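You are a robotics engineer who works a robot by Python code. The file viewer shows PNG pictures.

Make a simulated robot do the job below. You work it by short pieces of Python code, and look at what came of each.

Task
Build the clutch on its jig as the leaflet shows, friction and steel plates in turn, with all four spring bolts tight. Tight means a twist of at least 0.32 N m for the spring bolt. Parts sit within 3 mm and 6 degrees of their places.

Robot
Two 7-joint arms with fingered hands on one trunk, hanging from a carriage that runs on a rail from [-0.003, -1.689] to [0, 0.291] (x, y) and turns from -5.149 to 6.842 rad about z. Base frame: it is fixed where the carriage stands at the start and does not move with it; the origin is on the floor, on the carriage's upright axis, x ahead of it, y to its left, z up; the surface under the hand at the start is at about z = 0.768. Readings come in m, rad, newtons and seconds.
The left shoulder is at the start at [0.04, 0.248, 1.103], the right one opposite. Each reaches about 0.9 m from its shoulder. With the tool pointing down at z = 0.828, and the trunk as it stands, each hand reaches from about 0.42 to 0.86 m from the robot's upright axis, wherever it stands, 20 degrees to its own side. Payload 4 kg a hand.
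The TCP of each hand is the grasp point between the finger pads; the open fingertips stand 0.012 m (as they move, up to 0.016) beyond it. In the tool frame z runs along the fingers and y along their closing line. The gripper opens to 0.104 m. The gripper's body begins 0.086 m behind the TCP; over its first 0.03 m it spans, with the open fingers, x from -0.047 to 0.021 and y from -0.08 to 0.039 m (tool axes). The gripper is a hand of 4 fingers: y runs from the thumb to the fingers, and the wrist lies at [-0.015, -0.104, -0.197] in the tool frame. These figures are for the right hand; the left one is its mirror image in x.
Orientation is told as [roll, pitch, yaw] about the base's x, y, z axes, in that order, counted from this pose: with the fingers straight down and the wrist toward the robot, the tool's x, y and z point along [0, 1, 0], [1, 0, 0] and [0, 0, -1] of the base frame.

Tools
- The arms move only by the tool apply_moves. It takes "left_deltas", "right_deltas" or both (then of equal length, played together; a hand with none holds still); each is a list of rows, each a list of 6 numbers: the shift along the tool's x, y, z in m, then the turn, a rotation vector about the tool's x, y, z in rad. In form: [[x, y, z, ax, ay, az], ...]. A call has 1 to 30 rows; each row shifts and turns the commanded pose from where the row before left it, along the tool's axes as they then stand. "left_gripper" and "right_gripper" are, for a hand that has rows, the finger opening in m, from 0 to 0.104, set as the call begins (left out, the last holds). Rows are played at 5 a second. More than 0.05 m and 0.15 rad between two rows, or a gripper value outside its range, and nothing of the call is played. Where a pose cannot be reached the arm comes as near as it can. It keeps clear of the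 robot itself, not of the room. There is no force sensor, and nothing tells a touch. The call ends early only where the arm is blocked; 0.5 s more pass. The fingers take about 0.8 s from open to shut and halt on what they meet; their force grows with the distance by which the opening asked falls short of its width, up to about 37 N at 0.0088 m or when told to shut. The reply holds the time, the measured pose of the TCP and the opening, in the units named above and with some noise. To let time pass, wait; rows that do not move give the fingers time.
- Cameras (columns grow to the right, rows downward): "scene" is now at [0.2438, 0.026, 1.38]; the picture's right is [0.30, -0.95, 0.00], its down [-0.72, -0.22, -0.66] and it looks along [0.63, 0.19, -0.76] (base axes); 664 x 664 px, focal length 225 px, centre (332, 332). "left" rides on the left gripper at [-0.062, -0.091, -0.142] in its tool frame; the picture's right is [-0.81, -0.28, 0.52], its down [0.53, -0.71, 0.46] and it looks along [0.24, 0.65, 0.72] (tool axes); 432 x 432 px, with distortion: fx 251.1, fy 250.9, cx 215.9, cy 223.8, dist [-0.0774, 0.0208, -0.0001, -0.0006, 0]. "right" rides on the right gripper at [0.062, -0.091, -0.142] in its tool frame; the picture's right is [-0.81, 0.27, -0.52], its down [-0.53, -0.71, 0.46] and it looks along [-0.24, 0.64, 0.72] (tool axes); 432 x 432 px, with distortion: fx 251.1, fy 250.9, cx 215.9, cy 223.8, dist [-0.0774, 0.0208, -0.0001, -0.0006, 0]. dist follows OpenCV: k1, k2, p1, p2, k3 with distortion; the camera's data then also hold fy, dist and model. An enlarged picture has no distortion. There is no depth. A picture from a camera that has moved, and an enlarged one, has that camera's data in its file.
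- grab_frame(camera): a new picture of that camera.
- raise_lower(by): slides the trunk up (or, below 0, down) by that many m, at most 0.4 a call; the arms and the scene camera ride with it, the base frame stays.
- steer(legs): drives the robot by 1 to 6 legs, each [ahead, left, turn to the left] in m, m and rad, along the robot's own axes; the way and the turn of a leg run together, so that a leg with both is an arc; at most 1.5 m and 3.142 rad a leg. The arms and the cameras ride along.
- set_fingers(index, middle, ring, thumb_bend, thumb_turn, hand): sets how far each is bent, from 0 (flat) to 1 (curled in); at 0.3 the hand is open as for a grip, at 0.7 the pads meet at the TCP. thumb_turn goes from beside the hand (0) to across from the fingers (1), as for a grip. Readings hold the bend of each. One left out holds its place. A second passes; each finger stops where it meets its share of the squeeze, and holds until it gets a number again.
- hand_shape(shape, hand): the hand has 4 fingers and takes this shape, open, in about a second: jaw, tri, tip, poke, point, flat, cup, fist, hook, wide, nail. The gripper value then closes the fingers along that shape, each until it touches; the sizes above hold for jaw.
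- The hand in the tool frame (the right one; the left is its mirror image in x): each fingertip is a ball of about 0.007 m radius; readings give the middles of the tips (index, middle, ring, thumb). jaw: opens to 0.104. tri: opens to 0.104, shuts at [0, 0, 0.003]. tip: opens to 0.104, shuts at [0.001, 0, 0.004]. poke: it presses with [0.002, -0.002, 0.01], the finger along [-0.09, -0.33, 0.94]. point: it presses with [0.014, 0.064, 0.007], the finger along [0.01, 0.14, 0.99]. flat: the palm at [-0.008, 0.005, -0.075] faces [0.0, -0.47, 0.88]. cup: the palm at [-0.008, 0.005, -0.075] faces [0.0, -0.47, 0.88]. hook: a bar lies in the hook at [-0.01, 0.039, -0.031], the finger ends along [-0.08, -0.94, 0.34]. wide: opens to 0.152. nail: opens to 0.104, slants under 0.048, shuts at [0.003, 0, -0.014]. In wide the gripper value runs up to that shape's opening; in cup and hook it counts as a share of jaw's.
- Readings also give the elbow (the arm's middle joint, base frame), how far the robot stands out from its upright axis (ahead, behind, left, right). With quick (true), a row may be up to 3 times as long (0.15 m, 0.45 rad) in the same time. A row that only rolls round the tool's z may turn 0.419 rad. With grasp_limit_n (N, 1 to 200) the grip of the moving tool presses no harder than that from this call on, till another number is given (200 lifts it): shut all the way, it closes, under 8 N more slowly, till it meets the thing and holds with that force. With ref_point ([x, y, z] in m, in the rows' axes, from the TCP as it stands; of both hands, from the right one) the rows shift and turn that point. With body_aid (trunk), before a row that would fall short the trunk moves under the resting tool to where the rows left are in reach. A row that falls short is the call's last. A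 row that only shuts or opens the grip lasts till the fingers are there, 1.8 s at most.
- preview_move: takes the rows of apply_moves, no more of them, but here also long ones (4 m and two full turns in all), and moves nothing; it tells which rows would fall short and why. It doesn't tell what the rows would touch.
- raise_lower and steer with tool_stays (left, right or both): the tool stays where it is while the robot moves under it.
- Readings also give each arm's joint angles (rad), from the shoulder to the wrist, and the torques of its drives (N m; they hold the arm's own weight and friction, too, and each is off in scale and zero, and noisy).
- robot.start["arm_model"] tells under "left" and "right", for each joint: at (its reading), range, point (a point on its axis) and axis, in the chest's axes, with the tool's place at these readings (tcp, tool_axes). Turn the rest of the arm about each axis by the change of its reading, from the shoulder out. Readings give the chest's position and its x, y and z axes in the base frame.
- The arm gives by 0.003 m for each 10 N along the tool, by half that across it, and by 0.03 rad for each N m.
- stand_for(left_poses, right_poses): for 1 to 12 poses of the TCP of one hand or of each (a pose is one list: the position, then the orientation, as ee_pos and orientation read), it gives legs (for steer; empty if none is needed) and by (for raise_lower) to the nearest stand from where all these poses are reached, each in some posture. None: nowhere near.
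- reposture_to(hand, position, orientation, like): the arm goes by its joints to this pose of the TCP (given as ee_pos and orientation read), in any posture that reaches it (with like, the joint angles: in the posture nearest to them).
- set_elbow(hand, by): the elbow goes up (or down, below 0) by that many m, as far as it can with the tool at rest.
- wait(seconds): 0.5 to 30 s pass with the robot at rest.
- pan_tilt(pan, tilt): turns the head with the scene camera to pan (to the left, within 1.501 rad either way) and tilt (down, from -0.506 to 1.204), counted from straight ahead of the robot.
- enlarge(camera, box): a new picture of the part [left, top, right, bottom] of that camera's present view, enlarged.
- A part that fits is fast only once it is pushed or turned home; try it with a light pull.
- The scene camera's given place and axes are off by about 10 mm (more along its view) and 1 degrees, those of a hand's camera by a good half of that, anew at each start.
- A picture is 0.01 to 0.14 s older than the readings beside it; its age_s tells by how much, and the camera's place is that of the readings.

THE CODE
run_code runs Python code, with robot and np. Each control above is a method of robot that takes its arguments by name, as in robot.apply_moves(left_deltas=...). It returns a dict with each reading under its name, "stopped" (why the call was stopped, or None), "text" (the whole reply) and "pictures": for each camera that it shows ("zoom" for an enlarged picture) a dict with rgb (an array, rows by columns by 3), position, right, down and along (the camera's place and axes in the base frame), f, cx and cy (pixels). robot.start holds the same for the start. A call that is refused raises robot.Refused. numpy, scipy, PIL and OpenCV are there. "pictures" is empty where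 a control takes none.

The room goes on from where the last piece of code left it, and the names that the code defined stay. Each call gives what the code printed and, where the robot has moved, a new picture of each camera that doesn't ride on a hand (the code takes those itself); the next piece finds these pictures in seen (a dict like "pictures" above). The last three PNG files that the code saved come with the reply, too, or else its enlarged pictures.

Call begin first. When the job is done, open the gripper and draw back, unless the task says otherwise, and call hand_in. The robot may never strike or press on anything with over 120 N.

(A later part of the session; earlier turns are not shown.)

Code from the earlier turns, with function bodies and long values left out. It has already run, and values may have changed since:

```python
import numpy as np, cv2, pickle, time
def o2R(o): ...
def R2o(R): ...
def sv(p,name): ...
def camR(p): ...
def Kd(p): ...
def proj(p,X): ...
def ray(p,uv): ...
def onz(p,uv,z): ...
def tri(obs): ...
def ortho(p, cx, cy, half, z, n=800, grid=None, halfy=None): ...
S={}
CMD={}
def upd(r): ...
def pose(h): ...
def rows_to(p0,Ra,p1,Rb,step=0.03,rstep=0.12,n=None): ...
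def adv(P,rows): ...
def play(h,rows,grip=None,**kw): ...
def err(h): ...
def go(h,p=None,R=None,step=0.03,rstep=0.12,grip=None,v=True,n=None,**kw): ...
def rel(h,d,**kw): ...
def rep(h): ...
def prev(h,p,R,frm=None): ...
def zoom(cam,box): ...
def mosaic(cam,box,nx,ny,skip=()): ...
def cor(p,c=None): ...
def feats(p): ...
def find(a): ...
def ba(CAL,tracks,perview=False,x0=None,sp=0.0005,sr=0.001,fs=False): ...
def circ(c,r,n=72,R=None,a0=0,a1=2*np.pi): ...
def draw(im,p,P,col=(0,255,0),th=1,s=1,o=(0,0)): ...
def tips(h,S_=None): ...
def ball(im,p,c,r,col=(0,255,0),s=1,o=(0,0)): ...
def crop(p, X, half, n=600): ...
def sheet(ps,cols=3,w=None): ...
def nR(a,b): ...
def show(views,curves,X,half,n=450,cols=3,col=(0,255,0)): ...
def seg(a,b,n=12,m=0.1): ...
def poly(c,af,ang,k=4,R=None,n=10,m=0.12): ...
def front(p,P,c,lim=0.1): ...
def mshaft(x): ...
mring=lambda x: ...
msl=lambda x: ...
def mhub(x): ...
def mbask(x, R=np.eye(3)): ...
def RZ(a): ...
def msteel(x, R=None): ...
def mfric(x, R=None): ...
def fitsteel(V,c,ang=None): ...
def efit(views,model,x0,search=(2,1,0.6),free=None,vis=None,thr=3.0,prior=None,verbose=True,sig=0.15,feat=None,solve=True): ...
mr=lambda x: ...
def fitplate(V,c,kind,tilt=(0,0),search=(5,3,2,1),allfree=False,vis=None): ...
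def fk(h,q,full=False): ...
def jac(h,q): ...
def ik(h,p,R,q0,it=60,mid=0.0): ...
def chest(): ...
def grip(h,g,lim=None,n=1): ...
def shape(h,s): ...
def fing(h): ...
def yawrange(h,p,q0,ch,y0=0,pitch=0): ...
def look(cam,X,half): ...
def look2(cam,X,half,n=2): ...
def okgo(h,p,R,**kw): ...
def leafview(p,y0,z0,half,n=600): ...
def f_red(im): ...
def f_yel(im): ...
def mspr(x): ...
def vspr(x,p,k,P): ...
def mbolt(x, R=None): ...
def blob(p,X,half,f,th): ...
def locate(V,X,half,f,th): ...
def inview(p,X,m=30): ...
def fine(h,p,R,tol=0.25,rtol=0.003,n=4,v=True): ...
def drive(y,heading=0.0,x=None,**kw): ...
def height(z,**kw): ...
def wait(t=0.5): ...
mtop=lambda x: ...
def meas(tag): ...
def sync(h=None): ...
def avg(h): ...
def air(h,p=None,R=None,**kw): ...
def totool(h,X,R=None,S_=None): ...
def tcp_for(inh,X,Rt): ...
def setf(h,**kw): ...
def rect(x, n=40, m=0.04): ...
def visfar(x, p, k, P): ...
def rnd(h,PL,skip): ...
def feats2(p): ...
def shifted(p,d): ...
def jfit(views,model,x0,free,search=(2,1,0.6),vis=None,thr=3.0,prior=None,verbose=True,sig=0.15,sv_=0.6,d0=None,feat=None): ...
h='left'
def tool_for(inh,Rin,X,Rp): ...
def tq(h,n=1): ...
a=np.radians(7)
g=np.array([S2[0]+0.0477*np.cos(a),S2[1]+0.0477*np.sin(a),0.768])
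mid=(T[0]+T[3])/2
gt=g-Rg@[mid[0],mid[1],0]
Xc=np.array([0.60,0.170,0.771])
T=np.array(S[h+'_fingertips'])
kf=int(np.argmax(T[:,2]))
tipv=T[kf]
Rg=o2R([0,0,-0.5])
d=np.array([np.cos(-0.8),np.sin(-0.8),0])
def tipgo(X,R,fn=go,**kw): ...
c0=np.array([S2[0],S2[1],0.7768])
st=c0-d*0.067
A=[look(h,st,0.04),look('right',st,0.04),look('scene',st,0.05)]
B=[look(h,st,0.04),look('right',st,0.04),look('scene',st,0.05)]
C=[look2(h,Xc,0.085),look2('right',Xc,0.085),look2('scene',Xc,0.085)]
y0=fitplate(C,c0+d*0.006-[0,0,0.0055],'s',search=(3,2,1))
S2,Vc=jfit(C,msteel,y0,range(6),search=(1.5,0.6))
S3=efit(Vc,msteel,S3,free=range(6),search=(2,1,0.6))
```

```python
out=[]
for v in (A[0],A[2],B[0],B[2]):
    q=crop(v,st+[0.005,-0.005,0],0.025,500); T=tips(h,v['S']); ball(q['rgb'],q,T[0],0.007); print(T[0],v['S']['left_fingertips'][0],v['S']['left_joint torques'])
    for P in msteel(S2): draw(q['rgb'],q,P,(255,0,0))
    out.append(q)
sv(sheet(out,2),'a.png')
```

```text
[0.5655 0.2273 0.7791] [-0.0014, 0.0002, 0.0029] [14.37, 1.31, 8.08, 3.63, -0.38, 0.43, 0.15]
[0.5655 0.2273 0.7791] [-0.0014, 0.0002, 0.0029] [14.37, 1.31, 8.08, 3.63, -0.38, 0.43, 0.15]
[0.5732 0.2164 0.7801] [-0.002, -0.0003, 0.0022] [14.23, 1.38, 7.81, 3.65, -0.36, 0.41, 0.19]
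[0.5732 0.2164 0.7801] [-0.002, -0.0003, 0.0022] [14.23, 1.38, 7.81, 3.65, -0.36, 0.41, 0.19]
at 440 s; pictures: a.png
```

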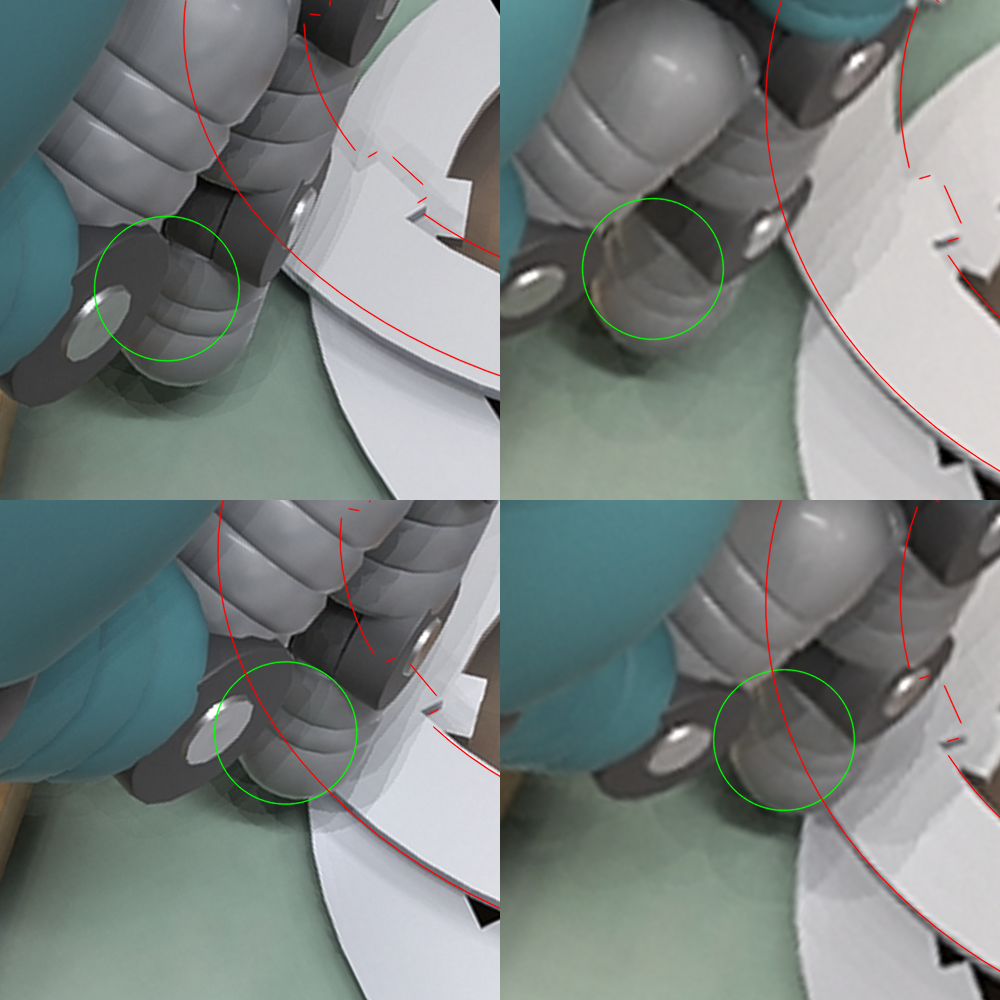

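```python
T=np.array(S[h+'_fingertips']); tipv=T[0]; print(tipv)
c0=np.array([S2[0],S2[1],0.7757]); st=c0-d*0.066
tipgo(st+[0,0,0.06],Rg,air,v=False); tipgo(st+[0,0,0.02],Rg,air,v=False); tipgo(st+[0,0,0.008],Rg,air); print(tq(h).round(2))
tipgo(st,Rg,step=0.004); print(tq(h).round(2))
tipgo(c0-d*(0.0546+0.0055-0.0075),Rg,step=0.003); print(tq(h).round(2)); fing(h)
B=[look(h,st,0.04),look('scene',st,0.05)]
tipgo(st+[0,0,0.002],Rg,step=0.005,v=False)
air(h,CMD[h][0]+[0,0,0.04],v=False); air(h,[0.66,0.26,0.86],[0,0,0.0],v=False); wait()
C=[look2(h,Xc,0.085),look2('right',Xc,0.085),look2('scene',Xc,0.085)]
y0=fitplate(C,c0+d*0.006-[0,0,0.0045],'s',search=(3,2,1)); S2,Vc=jfit(C,msteel,y0,range(6),search=(1.5,0.6))
S3=efit(Vc,msteel,S3,free=range(6),search=(2,1,0.6))
sv(show(B,[],st,0.04,400),'a.png')
sv(ortho(Vc[2],0.60,0.17,0.085,0.770,n=850,grid=0.01),'b.png')
```

```text
[-0.002  -0.0003  0.0022]
left p [0.5697 0.2251 0.785 ] o [-0.004  0.001 -0.5  ] err mm [ 0.1 -0.4 -0.9] rad [-0.003  0.003  0.   ] gap 0.0
[14.72  0.9   7.95  3.36 -0.32  0.45  0.14]
left p [0.5704 0.2249 0.7789] o [ 0.002 -0.002 -0.501] err mm [ 0.8 -0.6  1. ] rad [ 0.001 -0.003 -0.001] gap 0.0
[13.36  1.44  7.11  3.58 -0.27  0.13  0.13]
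left p [0.5784 0.2159 0.7797] o [ 0.002 -0.002 -0.501] err mm [-0.6 -0.   1.8] rad [ 0.001 -0.003 -0.001] gap 0.0
[13.4   0.59  6.75  3.47 -0.22  0.3   0.15]
left poke gap 0.0 bend [0.71, 0.93, 0.95, 1.0, 1.0] tips mm [[-2.2, 0.7, 2.8], [9.1, -4.7, -46.8], [25.5, -7.1, -54.9], [-6.2, -2.5, -40.8]]
fit [0.6195 0.171  0.7712 0.0023 0.0224 0.7423 0.0546 0.0408 0.0378 0.0041] n 649 med mm 0.188 inl 0.64
jfit [ 0.6197  0.1707  0.7714 -0.0109  0.0265  0.734 ] n [216, 222, 280] med 0.068 inl 0.99 D [[0.2, -0.7, -0.0], [-0.8, 0.1, -0.6], [0.2, 0.1, 0.2]]
fit [ 0.5848  0.1573  0.7703 -0.0219 -0.0115  0.6849  0.0546  0.0408  0.0378  0.0041] n 433 med mm 0.159 inl 0.76
at 451 s; pictures: scene, a.png, b.png
```

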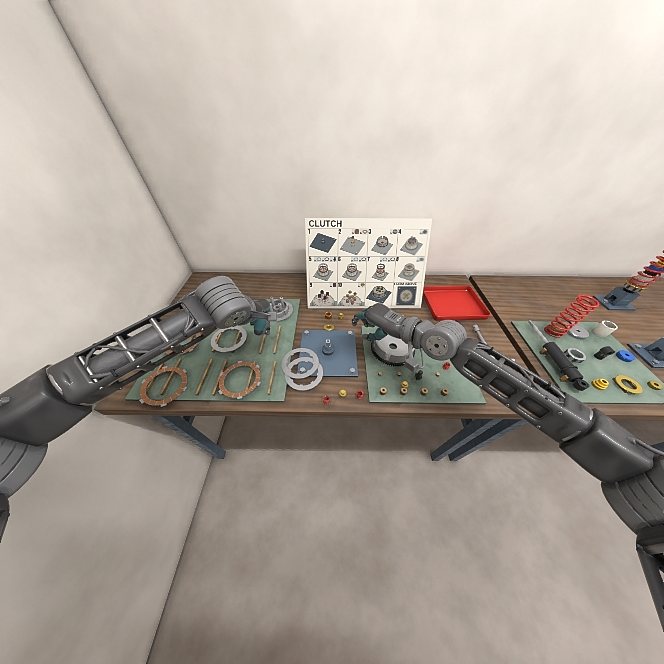

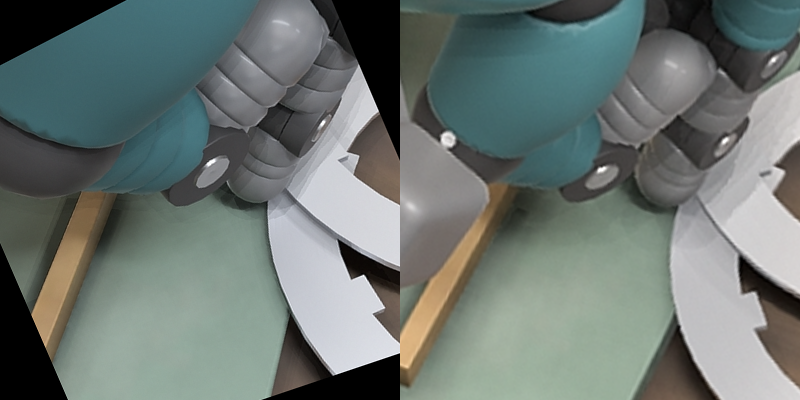

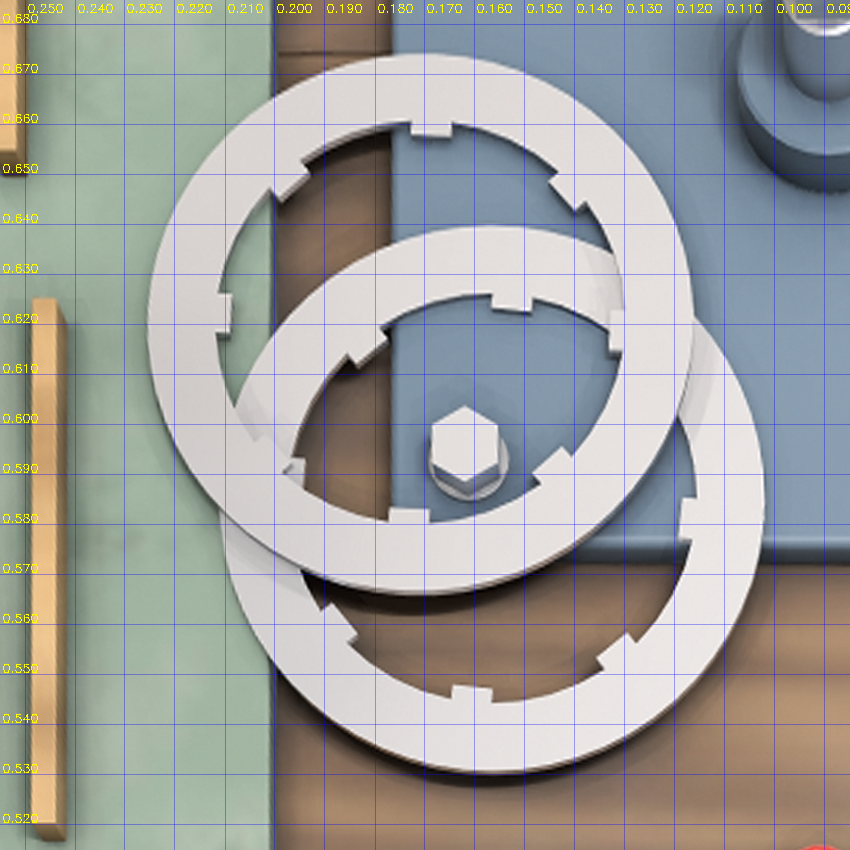

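```python
shape(h,'tip'); grip(h,0.1,lim=10,n=3); wait(); fing(h)
setf(h,index=0.22,thumb_bend=0.22); fing(h); wait(1.0); fing(h)
TT=[]
for i in range(3):
    setf(h,index=0.24,thumb_bend=0.24); wait(); fing(h)
    setf(h,index=0.28,thumb_bend=0.29); wait(); fing(h)
```

```text
left tip gap 0.0963 bend [0.32, 0.93, 0.95, 0.02, 0.98] tips mm [[-0.7, 54.9, 4.3], [9.1, -4.7, -46.8], [25.5, -7.1, -54.9], [0.0, -57.7, 1.6]]
left fingers gap 0.1035 bend [0.33, 0.93, 0.95, 0.22, 0.97] tips mm [[-6.5, 51.9, 4.8], [9.1, -4.7, -46.8], [25.5, -7.1, -54.9], [1.2, -65.1, -0.3]]
left fingers gap 0.1045 bend [0.33, 0.93, 0.95, 0.26, 0.97] tips mm [[-5.4, 52.8, 4.1], [9.1, -4.7, -46.8], [25.5, -7.1, -54.9], [0.2, -65.4, -1.0]]
left fingers gap 0.1127 bend [0.26, 0.93, 0.95, 0.27, 0.97] tips mm [[-6.5, 63.8, 1.0], [9.1, -4.7, -46.8], [25.5, -7.1, -54.9], [1.2, -64.3, -0.4]]
left fingers gap 0.1051 bend [0.3, 0.93, 0.95, 0.18, 0.97] tips mm [[-5.5, 59.1, 3.6], [9.1, -4.7, -46.8], [25.5, -7.1, -54.9], [0.0, -61.2, 1.2]]
left fingers gap 0.1151 bend [0.25, 0.93, 0.95, 0.27, 0.97] tips mm [[-6.8, 66.3, 0.9], [9.1, -4.7, -46.8], [25.5, -7.1, -54.9], [0.8, -63.5, 0.2]]
left fingers gap 0.1079 bend [0.28, 0.93, 0.95, 0.2, 0.97] tips mm [[-6.2, 61.8, 2.3], [9.1, -4.7, -46.8], [25.5, -7.1, -54.9], [0.5, -61.1, 1.3]]
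left fingers gap 0.1153 bend [0.24, 0.93, 0.95, 0.27, 0.97] tips mm [[-6.9, 66.4, 0.3], [9.1, -4.7, -46.8], [25.5, -7.1, -54.9], [1.2, -63.8, -0.5]]
left fingers gap 0.1045 bend [0.3, 0.93, 0.95, 0.2, 0.97] tips mm [[-5.7, 57.6, 3.2], [9.1, -4.7, -46.8], [25.5, -7.1, -54.9], [0.5, -60.8, 0.9]]
at 470 s; pictures: scene
```

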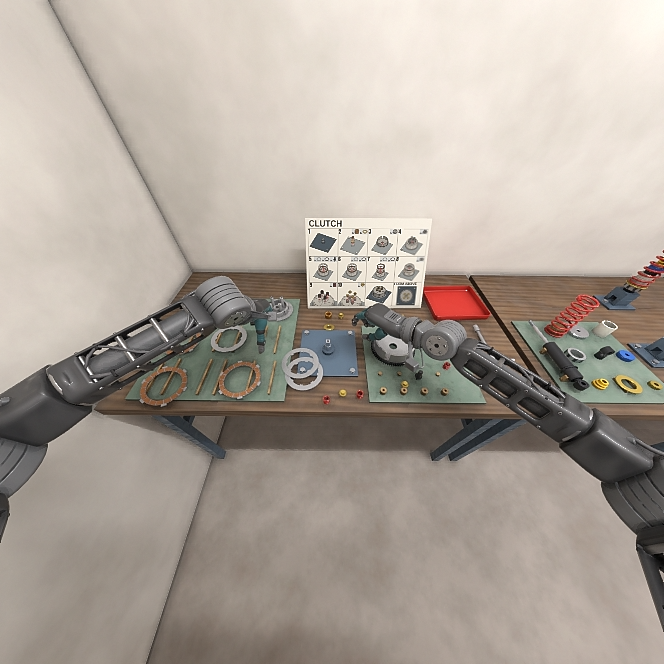

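```python
setf(h,index=0.225,thumb_bend=0.23); wait(); fing(h)
T=np.array(S[h+'_fingertips']); print(np.linalg.norm(T[0]-T[3]))
a=np.radians(16.5); u=np.array([np.cos(a),np.sin(a),0])
skew=np.arctan2(T[0,0]-T[3,0],T[0,1]-T[3,1]); print(skew)
Rg=o2R([0,0.02,a-skew])
th=np.array([S2[0],S2[1],0.7722])-u*0.0642
gt=th-Rg@np.array([0.0008,T[3,1],0.0003]); print(gt, gt+Rg@T[0])
air('right',[0.62,-0.02,0.86],[0,-0.5,0.95],v=False)
air(h,gt+[0,0,0.06],Rg,v=False); air(h,gt+[0,0,0.03],v=False); air(h,gt+[0,0,0.012]); t0=tq(h); print(t0.round(2))
def tipviews(h,cams,idx=(0,3),half=0.025,curves=(),n=400):
    T=tips(h); out=[]
    for c in cams:
        for k in idx:
            q=crop(look(c,T[k],half*1.1),T[k],half,n); ball(q['rgb'],q,T[k],0.007)
            for P in curves: draw(q['rgb'],q,P,(255,0,0))
            out.append(q)
    return out
sv(sheet(tipviews(h,[h,'right','scene']),2),'a.png')
```

```text
left fingers gap 0.1203 bend [0.22, 0.93, 0.95, 0.23, 0.97] tips mm [[-6.8, 70.1, -1.9], [9.1, -4.7, -46.8], [25.5, -7.1, -54.9], [1.5, -65.3, -1.6]]
0.13565448757781662
-0.06122324336092528
[0.6198 0.1741 0.7712] [0.688  0.1917 0.7717]
left p [0.6193 0.1757 0.7842] o [-0.002  0.016  0.349] err mm [-0.5  1.6  1. ] rad [-0.    -0.003 -0.   ] gap 0.1203
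[16.85  0.18  7.56  3.39 -0.79 -0.07  0.14]
at 475 s; pictures: scene, a.png
```

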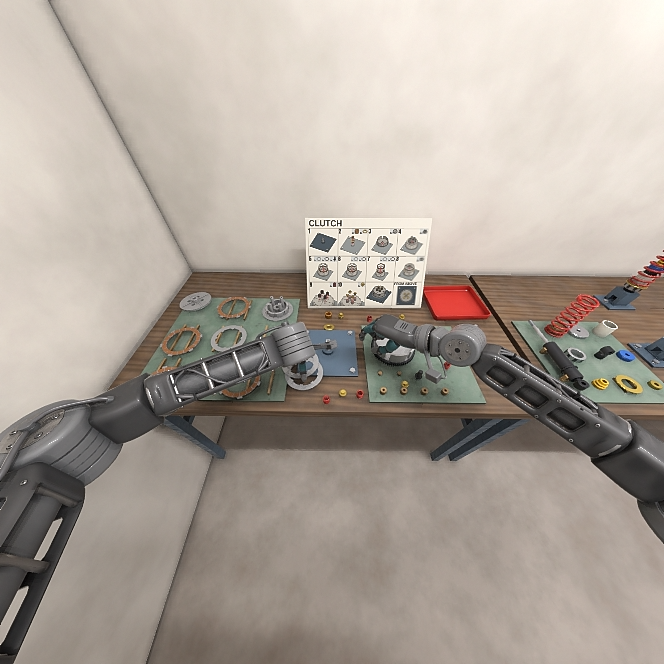

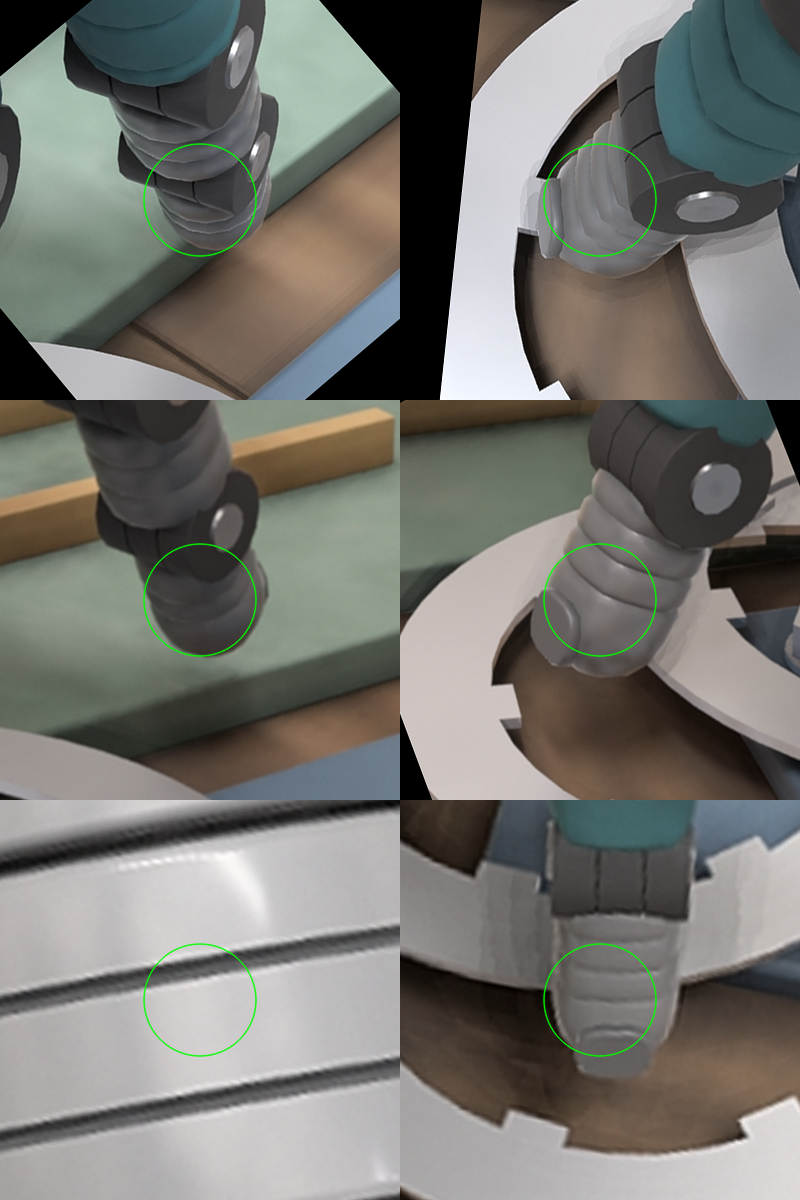

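```python
gt=gt+[0,-0.001,0]
go(h,gt+[0,0,0.005],step=0.004); print((tq(h)-t0).round(2))
go(h,gt+[0,0,0.0005],step=0.004); print((tq(h)-t0).round(2))
A=tipviews(h,[h,'right'])
setf(h,index=0.42,thumb_bend=0.42); wait(); fing(h);  print((tq(h)-t0).round(2))
B=tipviews(h,[h,'right'])
sv(sheet(A+B,4),'a.png')
```

```text
left p [0.619  0.1726 0.7767] o [-0.002  0.016  0.349] err mm [-0.8 -0.5  0.5] rad [-0.    -0.002 -0.   ] gap 0.1203
[ 0.14 -0.36  0.25  0.34  0.04  0.    0.  ]
left p [0.6201 0.1735 0.7718] o [-0.002  0.016  0.349] err mm [0.3 0.4 0.1] rad [-0.    -0.002 -0.   ] gap 0.1203
[ 0.06 -0.26  0.35  0.5  -0.01 -0.09 -0.02]
left fingers gap 0.1015 bend [0.25, 0.93, 0.95, 0.43, 0.97] tips mm [[-6.7, 65.9, -0.3], [9.1, -4.7, -46.8], [25.5, -7.1, -54.9], [-2.3, -51.3, 3.2]]
[ 0.8   1.01  0.3  -2.11 -1.05  0.35  0.17]
at 480 s; pictures: scene, a.png
```

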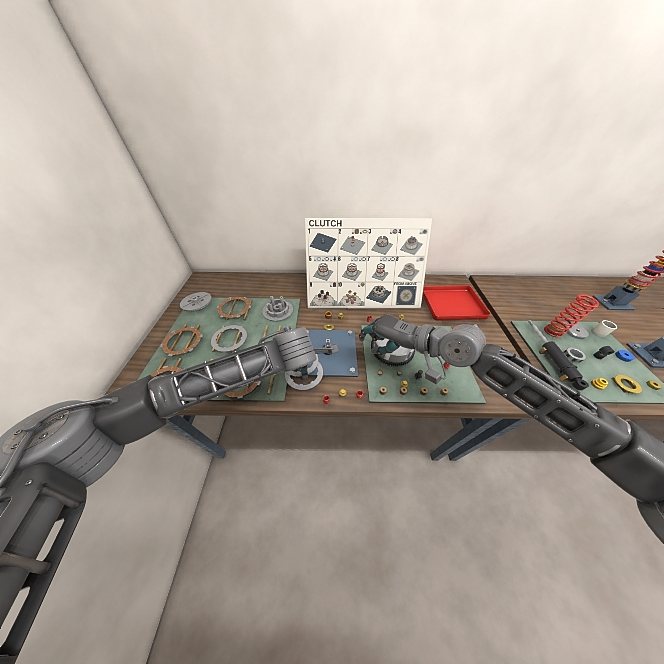

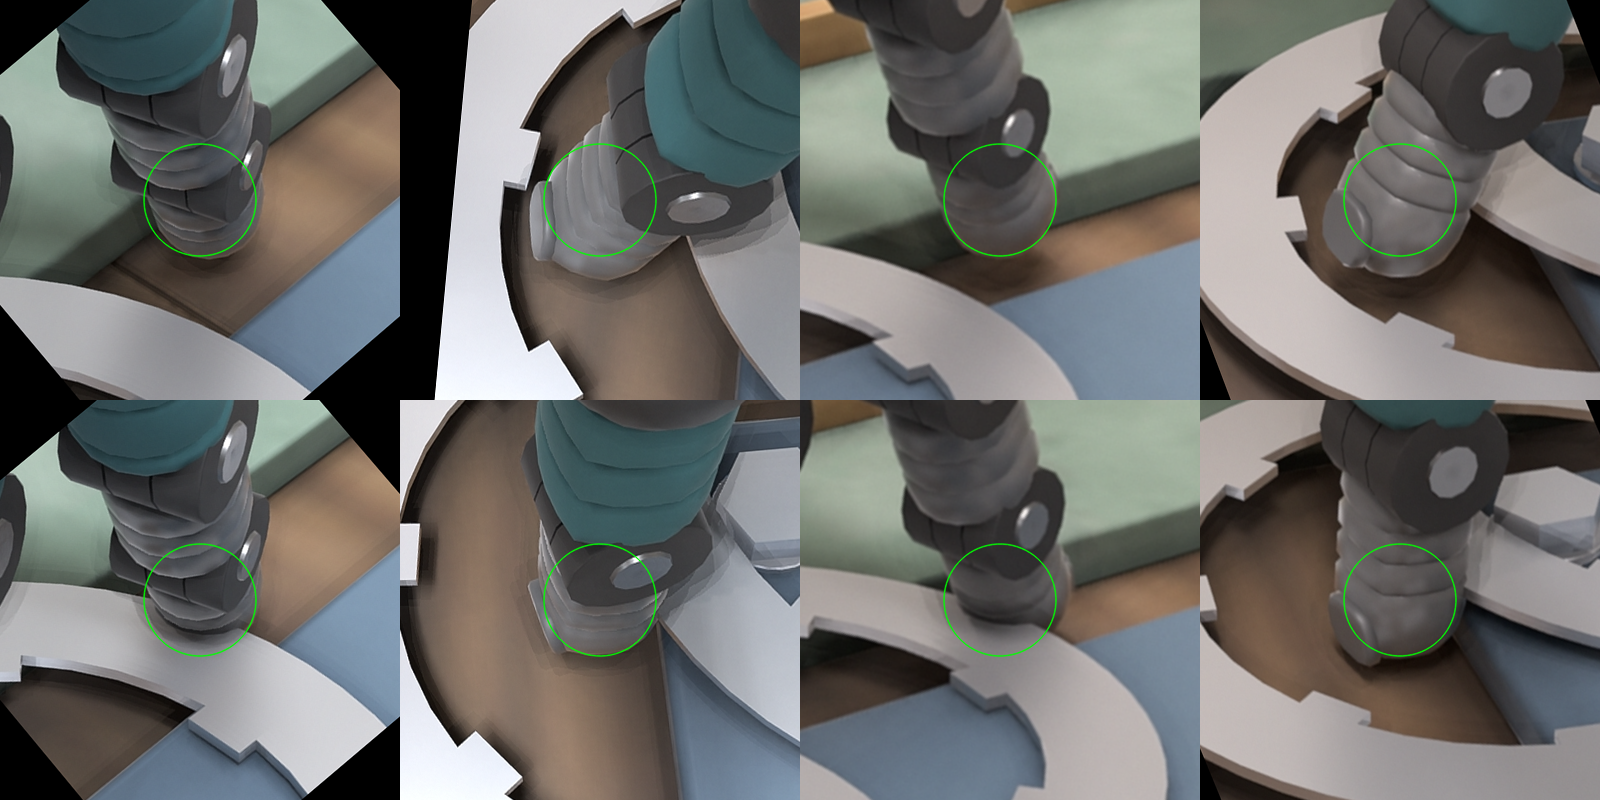

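```python
rel(h,-u*0.003,step=0.003); print((tq(h)-t0).round(2)); fing(h)
rel(h,[0,0,0.012],step=0.003); print((tq(h)-t0).round(2)); fing(h)
rel(h,[0,0,0.012],step=0.004); wait(); fing(h)
T=tips(h); Xc=(T[0]+T[3])/2
C=[look2(h,Xc,0.075),look2('right',Xc,0.075),look('scene',Xc,0.08)]
y0=fitplate(C,Xc,'s',search=(5,3,2,1)); y1,Vc=jfit(C,msteel,y0,range(6),search=(1.5,0.6))
sv(show(Vc,msteel(y1),Xc,0.075,600),'a.png')
```

```text
left p [0.6157 0.1728 0.7711] o [-0.001  0.018  0.346] err mm [-1.2  0.6 -0.6] rad [-0.     0.    -0.003] gap 0.101
[ 0.14  0.17 -0.16 -1.11 -0.57  0.23  0.14]
left fingers gap 0.101 bend [0.24, 0.93, 0.95, 0.47, 0.97] tips mm [[-7.5, 66.3, -1.2], [9.1, -4.7, -46.8], [25.5, -7.1, -54.9], [-1.9, -48.9, 2.7]]
left p [0.6183 0.1721 0.7831] o [-0.001  0.016  0.35 ] err mm [ 1.4 -0.1 -0.6] rad [ 0.001 -0.002  0.001] gap 0.0953
[-0.28 -0.59  0.16  0.39  0.01 -0.04 -0.03]
left fingers gap 0.0944 bend [0.26, 0.93, 0.95, 0.47, 0.97] tips mm [[-7.0, 63.8, 0.0], [9.1, -4.7, -46.8], [25.5, -7.1, -54.9], [-3.3, -45.2, 3.1]]
left p [0.6157 0.172  0.7955] o [-0.001  0.016  0.35 ] err mm [-1.2 -0.2 -0.2] rad [ 0.001 -0.002  0.001] gap 0.0944
left fingers gap 0.0944 bend [0.26, 0.93, 0.95, 0.48, 0.97] tips mm [[-7.0, 63.8, 0.0], [9.1, -4.7, -46.8], [25.5, -7.1, -54.9], [-3.3, -45.2, 3.1]]
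fit [ 0.6248  0.1701  0.7955 -0.0305 -0.0532  0.1235  0.0546  0.0408  0.0378  0.0041] n 247 med mm 0.330 inl 0.46
jfit [ 0.6251  0.1702  0.7955 -0.0277 -0.048   0.114 ] n [62, 95, 80] med 0.266 inl 0.53 D [[-0.0, -0.2, -0.2], [-0.2, -0.0, -0.1], [0.1, 0.0, 0.1]]
at 484 s; pictures: scene, a.png
```

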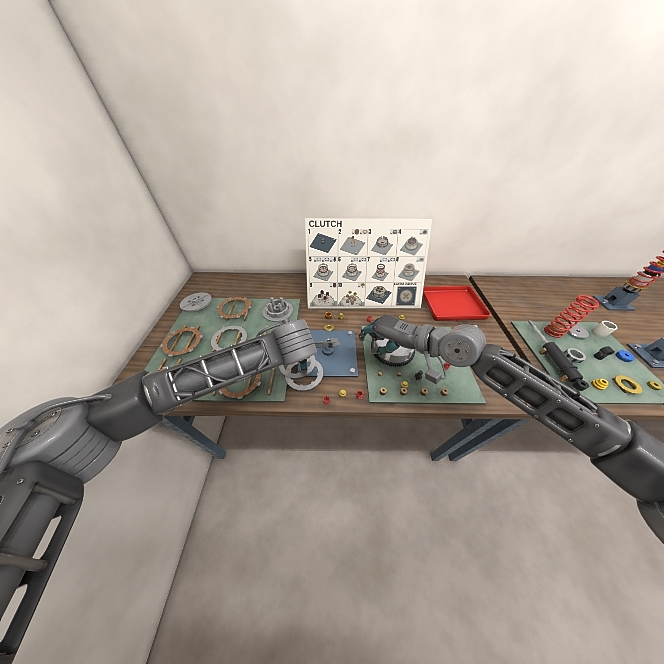

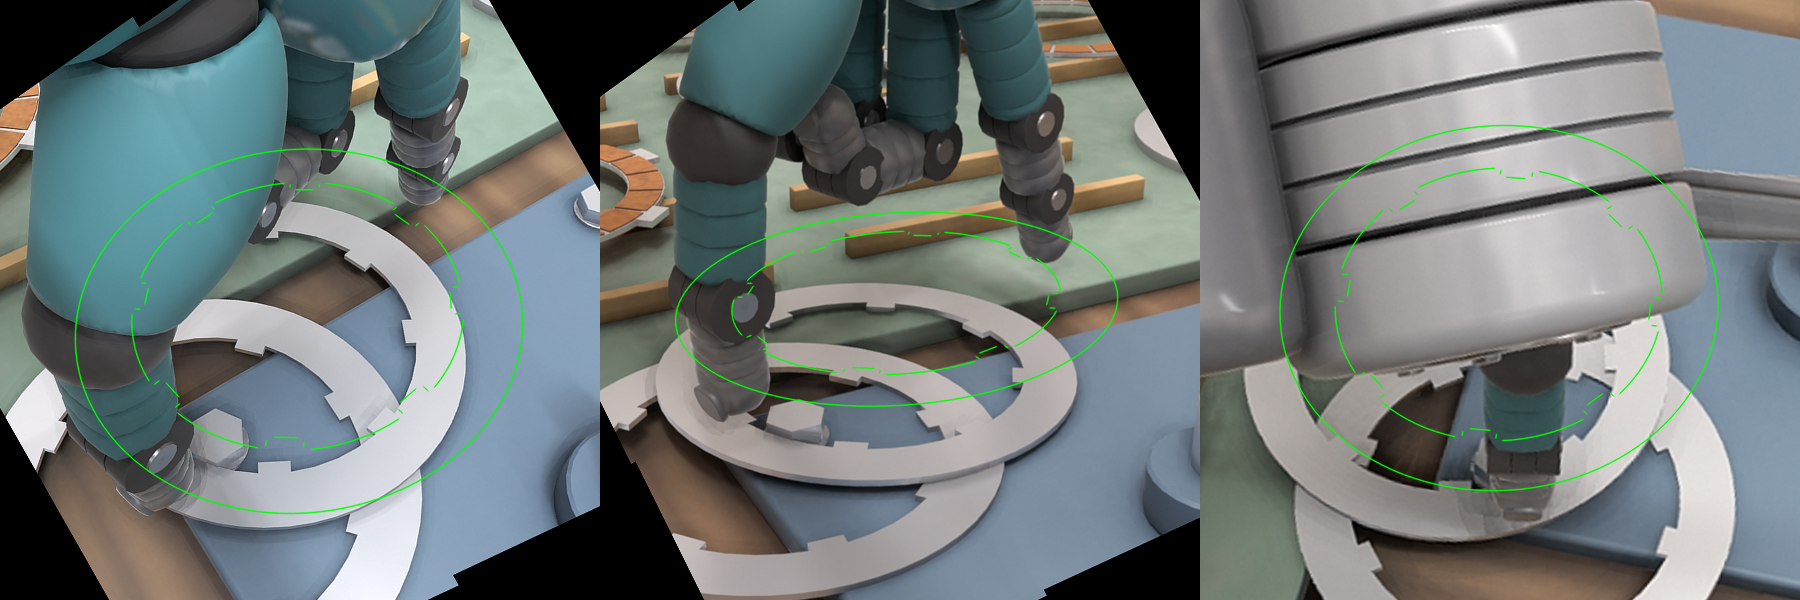

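```python
air(h,[0.64,0.24,0.87],[0,0,0.0],v=False); wait(1.0); fing(h)
def sf(**kw):
    r=setf(h,**kw); T=np.array(S[h+'_fingertips'])*1000; print(kw,'->',T[0].round(0),T[1].round(0),T[3].round(0),S[h+'_bend'],r['stopped'],r['time_s'],end=' | '); wait(1.0); T=np.array(S[h+'_fingertips'])*1000; print(T[0,1].round(0),T[1,1].round(0),T[3,1].round(0)); return r
r=sf(index=0.42,thumb_bend=0.42); print(r['text'][:900])
sf(index=0.22,thumb_bend=0.22); sf(index=0.22,thumb_bend=0.22); sf(index=0.42,thumb_bend=0.42)
sf(index=0.22,thumb_bend=0.22); sf(index=0.6,thumb_bend=0.6); sf(index=0.22,thumb_bend=0.22);
r=grip(h,0.0,lim=10); fing(h); print(r['time_s'])
```

```text
left fingers gap 0.0944 bend [0.26, 0.93, 0.95, 0.48, 0.97] tips mm [[-7.0, 63.8, 0.0], [9.1, -4.7, -46.8], [25.5, -7.1, -54.9], [-3.3, -45.2, 3.1]]
{'index': 0.42, 'thumb_bend': 0.42} -> [-6. 48.  4.] [  9.  -5. -47.] [ -3. -45.   3.] [0.38, 0.93, 0.95, 0.42, 0.97] None 487.9 | 43.0 -5.0 -45.0
time_s: 487.9
left_ee_pos: [0.6396, 0.2393, 0.8702]
left_orientation: [0.005, -0.004, 0.001]
left_finger_gap: 0.0784
left_shape: fingers
left_bend: [0.38, 0.93, 0.95, 0.42, 0.97]
left_fingertips: [[-0.0061, 0.0478, 0.0037], [0.0091, -0.0047, -0.0468], [0.0255, -0.0071, -0.0549], [-0.0033, -0.0452, 0.0031]]
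left_joint angles: [1.442, 0.709, -1.37, 1.665, 0.951, -1.318, 0.976]
left_joint torques: [16.73, 0.53, 8.19, 2.69, -0.64, 0.16, 0.15]
left_elbow: [0.3085, 0.5162, 1.0278]
right_ee_pos: [0.6211, -0.0198, 0.8594]
right_orientation: [0.004, -0.505, 0.944]
right_finger_gap: 0.0272
right_shape: tip
right_bend: [0.57, 0.93, 0.95, 0.6, 1.0]
right_fingertips: [[0.0001, 0.0218, 0.0043], [-0.0088, -0.0039, -0.0472], [-0.0244, -0.0067, -0.0553], [-0.0003, -0.0233, 0.0039]]
right_joint angles: [1.157, 0.897, -1.229, 1.712, 1.674, -0.501, -0.384]
right_joint torques: [10.61, 2.64, 12.04, 2.68, 0.0
{'index': 0.22, 'thumb_bend': 0.22} -> [-7. 59.  1.] [  9.  -5. -47.] [ -0. -65.  -2.] [0.32, 0.93, 0.95, 0.14, 0.97] None 490.1 | 66.0 -5.0 -66.0
{'index': 0.22, 'thumb_bend': 0.22} -> [-7. 70. -2.] [  9.  -5. -47.] [ -0. -66.  -1.] [0.22, 0.93, 0.95, 0.26, 0.97] None 492.0 | 70.0 -5.0 -66.0
{'index': 0.42, 'thumb_bend': 0.42} -> [-7. 57.  3.] [  9.  -5. -47.] [ -3. -51.   4.] [0.31, 0.93, 0.95, 0.39, 0.97] None 494.3 | 52.0 -5.0 -45.0
{'index': 0.22, 'thumb_bend': 0.22} -> [-7. 64.  0.] [  9.  -5. -47.] [ -0. -67.  -1.] [0.25, 0.93, 0.95, 0.19, 0.97] None 496.5 | 67.0 -5.0 -67.0
{'index': 0.6, 'thumb_bend': 0.6} -> [-7. 44.  6.] [  9.  -5. -47.] [ -4. -42.   6.] [0.41, 0.93, 0.95, 0.35, 0.97] None 498.8 | 21.0 -5.0 -24.0
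{'index': 0.22, 'thumb_bend': 0.22} -> [-6. 45.  6.] [  9.  -5. -47.] [ -1. -62.   0.] [0.4, 0.93, 0.95, 0.36, 0.98] None 501.1 | 64.0 -5.0 -65.0
left tip gap 0.0197 bend [0.71, 0.93, 0.95, 0.55, 1.0] tips mm [[-2.0, 3.2, 2.7], [9.1, -4.7, -46.8], [25.5, -7.1, -54.9], [0.0, -28.5, 2.1]]
507.6
at 508 s; pictures: scene
```

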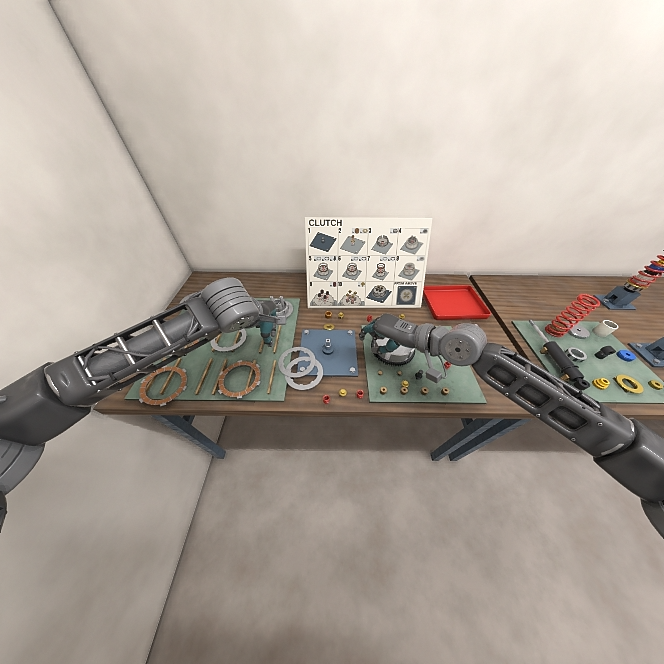

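```python
for lim in (200,24):
    print('lim',lim); grip(h,0.1,lim=lim,n=3); wait(); fing(h)
    sf(index=0.22,thumb_bend=0.22); sf(index=0.22,thumb_bend=0.22); sf(index=0.36,thumb_bend=0.36)
    sf(index=0.22,thumb_bend=0.22); sf(index=0.30,thumb_bend=0.30); sf(index=0.22,thumb_bend=0.22)
```

```text
lim 200
left tip gap 0.0938 bend [0.33, 0.93, 0.95, 0.35, 0.98] tips mm [[-0.7, 54.2, 4.3], [9.1, -4.7, -46.8], [25.5, -7.1, -54.9], [0.5, -58.0, 1.9]]
{'index': 0.22, 'thumb_bend': 0.22} -> [-7. 67. -1.] [  9.  -5. -47.] [  1. -66.  -1.] [0.24, 0.93, 0.95, 0.2, 1.0] None 515.2 | 67.0 -5.0 -66.0
{'index': 0.22, 'thumb_bend': 0.22} -> [-7. 67. -1.] [  9.  -5. -47.] [  1. -66.  -1.] [0.23, 0.93, 0.95, 0.14, 0.97] None 517.1 | 68.0 -5.0 -66.0
{'index': 0.36, 'thumb_bend': 0.36} -> [-6. 54.  4.] [  9.  -5. -47.] [ -0. -53.   3.] [0.33, 0.93, 0.95, 0.04, 0.98] None 519.0 | 54.0 -5.0 -53.0
{'index': 0.22, 'thumb_bend': 0.22} -> [-7. 68. -1.] [  9.  -5. -47.] [  1. -66.  -2.] [0.23, 0.93, 0.95, 0.26, 0.97] None 520.9 | 70.0 -5.0 -66.0
{'index': 0.3, 'thumb_bend': 0.3} -> [-6. 60.  3.] [  9.  -5. -47.] [ -0. -60.   1.] [0.3, 0.93, 0.95, 0.14, 0.97] None 522.8 | 60.0 -5.0 -60.0
{'index': 0.22, 'thumb_bend': 0.22} -> [-7. 68. -1.] [  9.  -5. -47.] [  1. -66.  -0.] [0.23, 0.93, 0.95, 0.26, 0.97] None 524.7 | 68.0 -5.0 -66.0
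lim 24
left tip gap 0.0945 bend [0.32, 0.93, 0.95, 0.33, 0.97] tips mm [[-0.8, 55.5, 2.8], [9.1, -4.7, -46.8], [25.5, -7.1, -54.9], [0.4, -57.9, 1.9]]
{'index': 0.22, 'thumb_bend': 0.22} -> [-6. 69. -2.] [  9.  -5. -47.] [  2. -65.   0.] [0.22, 0.93, 0.95, 0.22, 0.97] None 528.0 | 69.0 -5.0 -65.0
{'index': 0.22, 'thumb_bend': 0.22} -> [-6. 69. -2.] [  9.  -5. -47.] [  2. -65.   0.] [0.22, 0.93, 0.95, 0.22, 0.97] None 529.9 | 69.0 -5.0 -65.0
{'index': 0.36, 'thumb_bend': 0.36} -> [-6. 54.  5.] [  9.  -5. -47.] [ -1. -52.   3.] [0.34, 0.93, 0.95, 0.37, 0.99] None 532.2 | 51.0 -5.0 -52.0
{'index': 0.22, 'thumb_bend': 0.22} -> [-7. 70. -2.] [  9.  -5. -47.] [  0. -67.  -1.] [0.22, 0.93, 0.95, 0.22, 1.0] None 534.1 | 71.0 -5.0 -66.0
{'index': 0.3, 'thumb_bend': 0.3} -> [-7. 60.  3.] [  9.  -5. -47.] [  0. -59.   3.] [0.3, 0.93, 0.95, 0.3, 0.97] None 535.9 | 60.0 -5.0 -59.0
{'index': 0.22, 'thumb_bend': 0.22} -> [-8. 69. -2.] [  9.  -5. -47.] [  1. -66.  -1.] [0.22, 0.93, 0.95, 0.13, 0.97] None 537.8 | 69.0 -5.0 -66.0
at 539 s; pictures: scene
```

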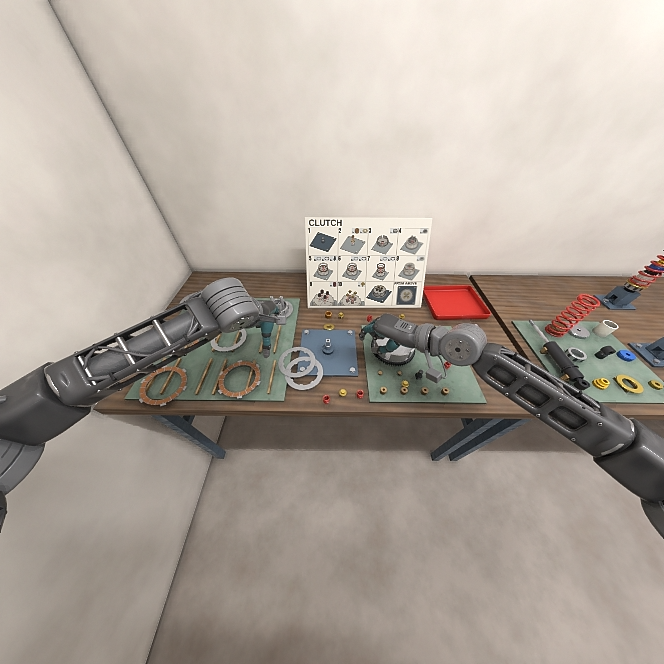

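```python
grip(h,0.1,lim=200,n=2); setf(h,index=0.225,thumb_bend=0.23); setf(h,index=0.225,thumb_bend=0.23); wait(); fing(h)
Xc=np.array([0.60,0.170,0.771])
C=[look2(h,Xc,0.085),look2('right',Xc,0.085),look2('scene',Xc,0.085)]
y0=fitplate(C,[0.623,0.173,0.7714],'s',search=(4,3,2,1)); S2,Vc=jfit(C,msteel,y0,range(6),search=(1.5,0.6))
S3=efit(Vc,msteel,[0.5855,0.1565,0.7698,0,0,*S3[5:]],free=range(6),search=(3,2,1,0.6))
sv(show(Vc,msteel(S2)+msteel(S3),Xc,0.085,500),'a.png')
sv(ortho(Vc[2],0.60,0.17,0.085,0.770,n=850,grid=0.01),'b.png')
```

```text
left fingers gap 0.1187 bend [0.23, 0.93, 0.95, 0.15, 0.97] tips mm [[-7.4, 67.0, -0.4], [9.1, -4.7, -46.8], [25.5, -7.1, -54.9], [0.7, -65.3, -1.8]]
fit [ 0.6219  0.1801  0.771  -0.0113  0.0212  0.2308  0.0546  0.0408  0.0378  0.0041] n 751 med mm 0.100 inl 0.84
jfit [ 0.6213  0.1799  0.7716 -0.0128  0.0219  0.2307] n [279, 281, 279] med 0.075 inl 0.98 D [[0.9, 0.1, -0.2], [-0.3, 0.5, 0.2], [-0.1, -0.1, -0.0]]
fit [0.5849 0.1561 0.7703 0.001  0.0006 0.6852 0.0546 0.0408 0.0378 0.0041] n 691 med mm 0.062 inl 0.98
at 542 s; pictures: scene, a.png, b.png
```

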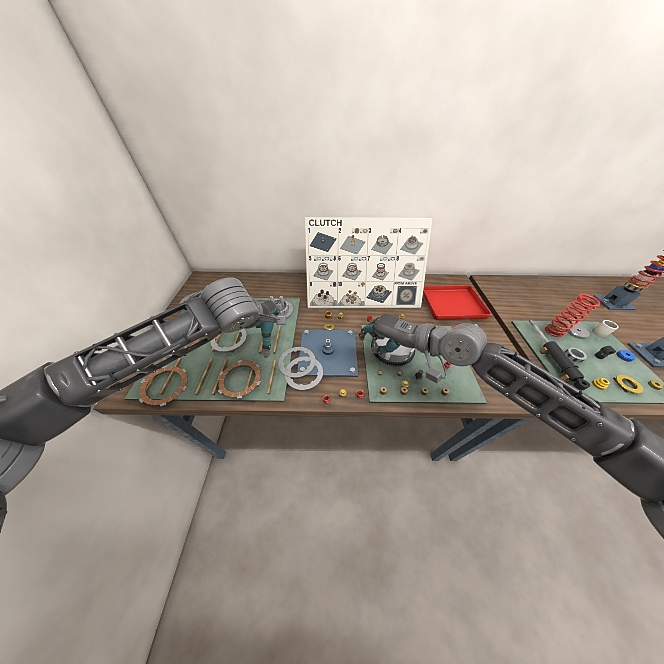

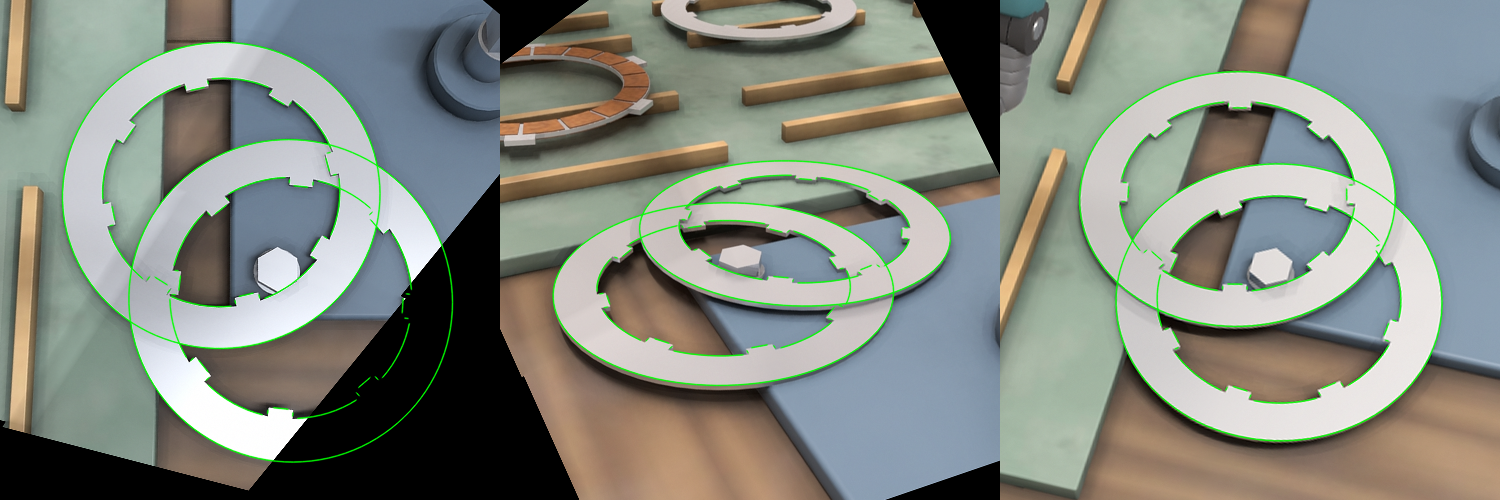

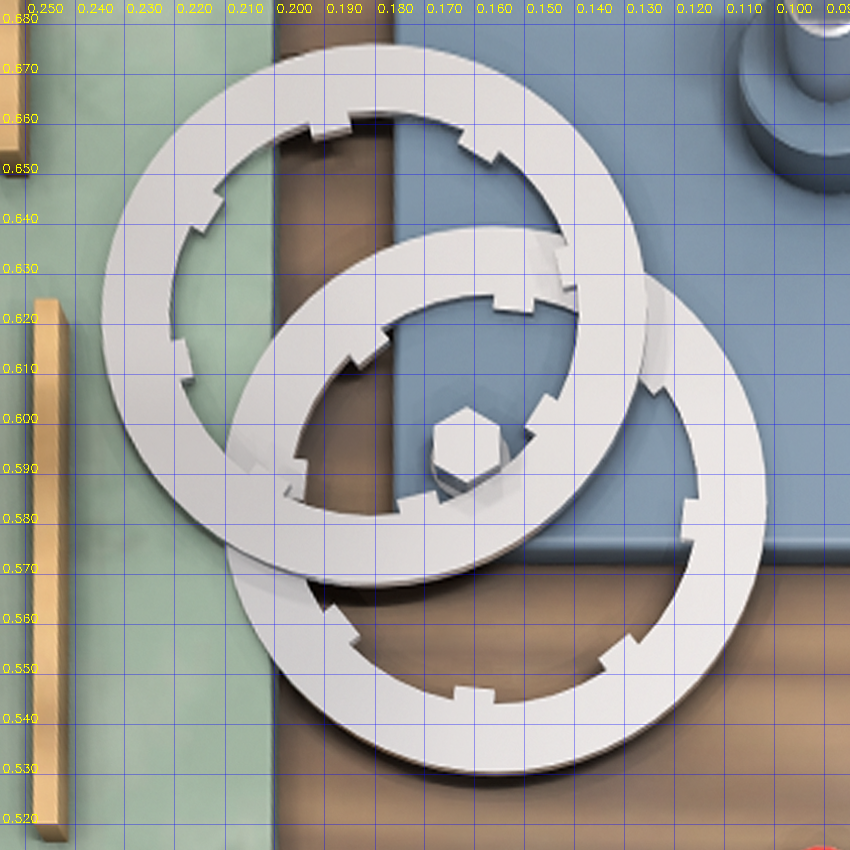

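```python
T=np.array(S[h+'_fingertips']); a=np.radians(10.5); u=np.array([np.cos(a),np.sin(a),0])
Rg=o2R([0,0.02,a+0.058])
th=np.array([S2[0],S2[1],0.7724])-u*0.0645
gt=th-Rg@np.array([0.0005,-0.0653,0.0008]); print(gt, gt+Rg@T[0])
air(h,gt+[0,0,0.06],Rg,v=False); air(h,gt+[0,0,0.03],v=False); air(h,gt+[0,0,0.012]); t0=tq(h)
go(h,gt+[0,0,0.005],step=0.004); print((tq(h)-t0).round(2))
go(h,gt,step=0.004); print((tq(h)-t0).round(2))
A=tipviews(h,[h,'right'])
setf(h,index=0.345,thumb_bend=0.32); wait(); fing(h);  print((tq(h)-t0).round(2))
B=tipviews(h,[h,'right'])
sv(sheet(A+B,4),'a.png')
rel(h,[0,0,0.012],step=0.003); print((tq(h)-t0).round(2)); fing(h)
rel(h,[0,0,0.012],step=0.004); wait(); fing(h)
T=tips(h); Xc=(T[0]+T[3])/2
C=[look2(h,Xc,0.075),look2('right',Xc,0.075)]
sv(show(C,[],Xc,0.075,600),'b.png')
```

```text
[0.6214 0.1833 0.7719] [0.6882 0.1921 0.771 ]
left p [0.6198 0.184  0.7847] o [0.002 0.018 0.244] err mm [-1.6  0.7  0.8] rad [ 0.002 -0.001  0.001] gap 0.1187
left p [0.6222 0.1835 0.7775] o [0.002 0.018 0.244] err mm [0.8 0.2 0.6] rad [ 0.001 -0.001  0.001] gap 0.1187
[-0.16 -0.56  0.55  0.49  0.01  0.03 -0.01]
left p [0.6223 0.1837 0.7722] o [0.002 0.018 0.244] err mm [0.9 0.4 0.3] rad [ 0.001 -0.001  0.001] gap 0.1187
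[ 0.13 -0.08  0.33  0.62  0.02  0.05  0.03]
left fingers gap 0.1074 bend [0.24, 0.93, 0.95, 0.34, 0.97] tips mm [[-6.1, 65.5, -0.5], [9.1, -4.7, -46.8], [25.5, -7.1, -54.9], [-0.1, -55.3, 2.5]]
[ 0.2   0.22 -0.01 -0.7  -0.51  0.18  0.04]
left p [0.6207 0.1825 0.7836] o [0.003 0.019 0.242] err mm [-0.7 -0.8 -0.3] rad [ 0.002  0.    -0.001] gap 0.1034
[-0.37 -0.72 -0.09  0.53  0.    0.02 -0.05]
left fingers gap 0.1034 bend [0.24, 0.93, 0.95, 0.34, 0.97] tips mm [[-5.6, 66.0, -1.3], [9.1, -4.7, -46.8], [25.5, -7.1, -54.9], [-1.2, -51.8, 4.5]]
left p [0.6204 0.1824 0.7959] o [0.005 0.021 0.242] err mm [-1.  -0.9  0. ] rad [ 0.003  0.003 -0.001] gap 0.1033
left fingers gap 0.1038 bend [0.24, 0.93, 0.95, 0.34, 0.97] tips mm [[-6.5, 68.1, -0.8], [9.1, -4.7, -46.8], [25.5, -7.1, -54.9], [-1.2, -51.8, 4.5]]
at 553 s; pictures: scene, a.png, b.png
```

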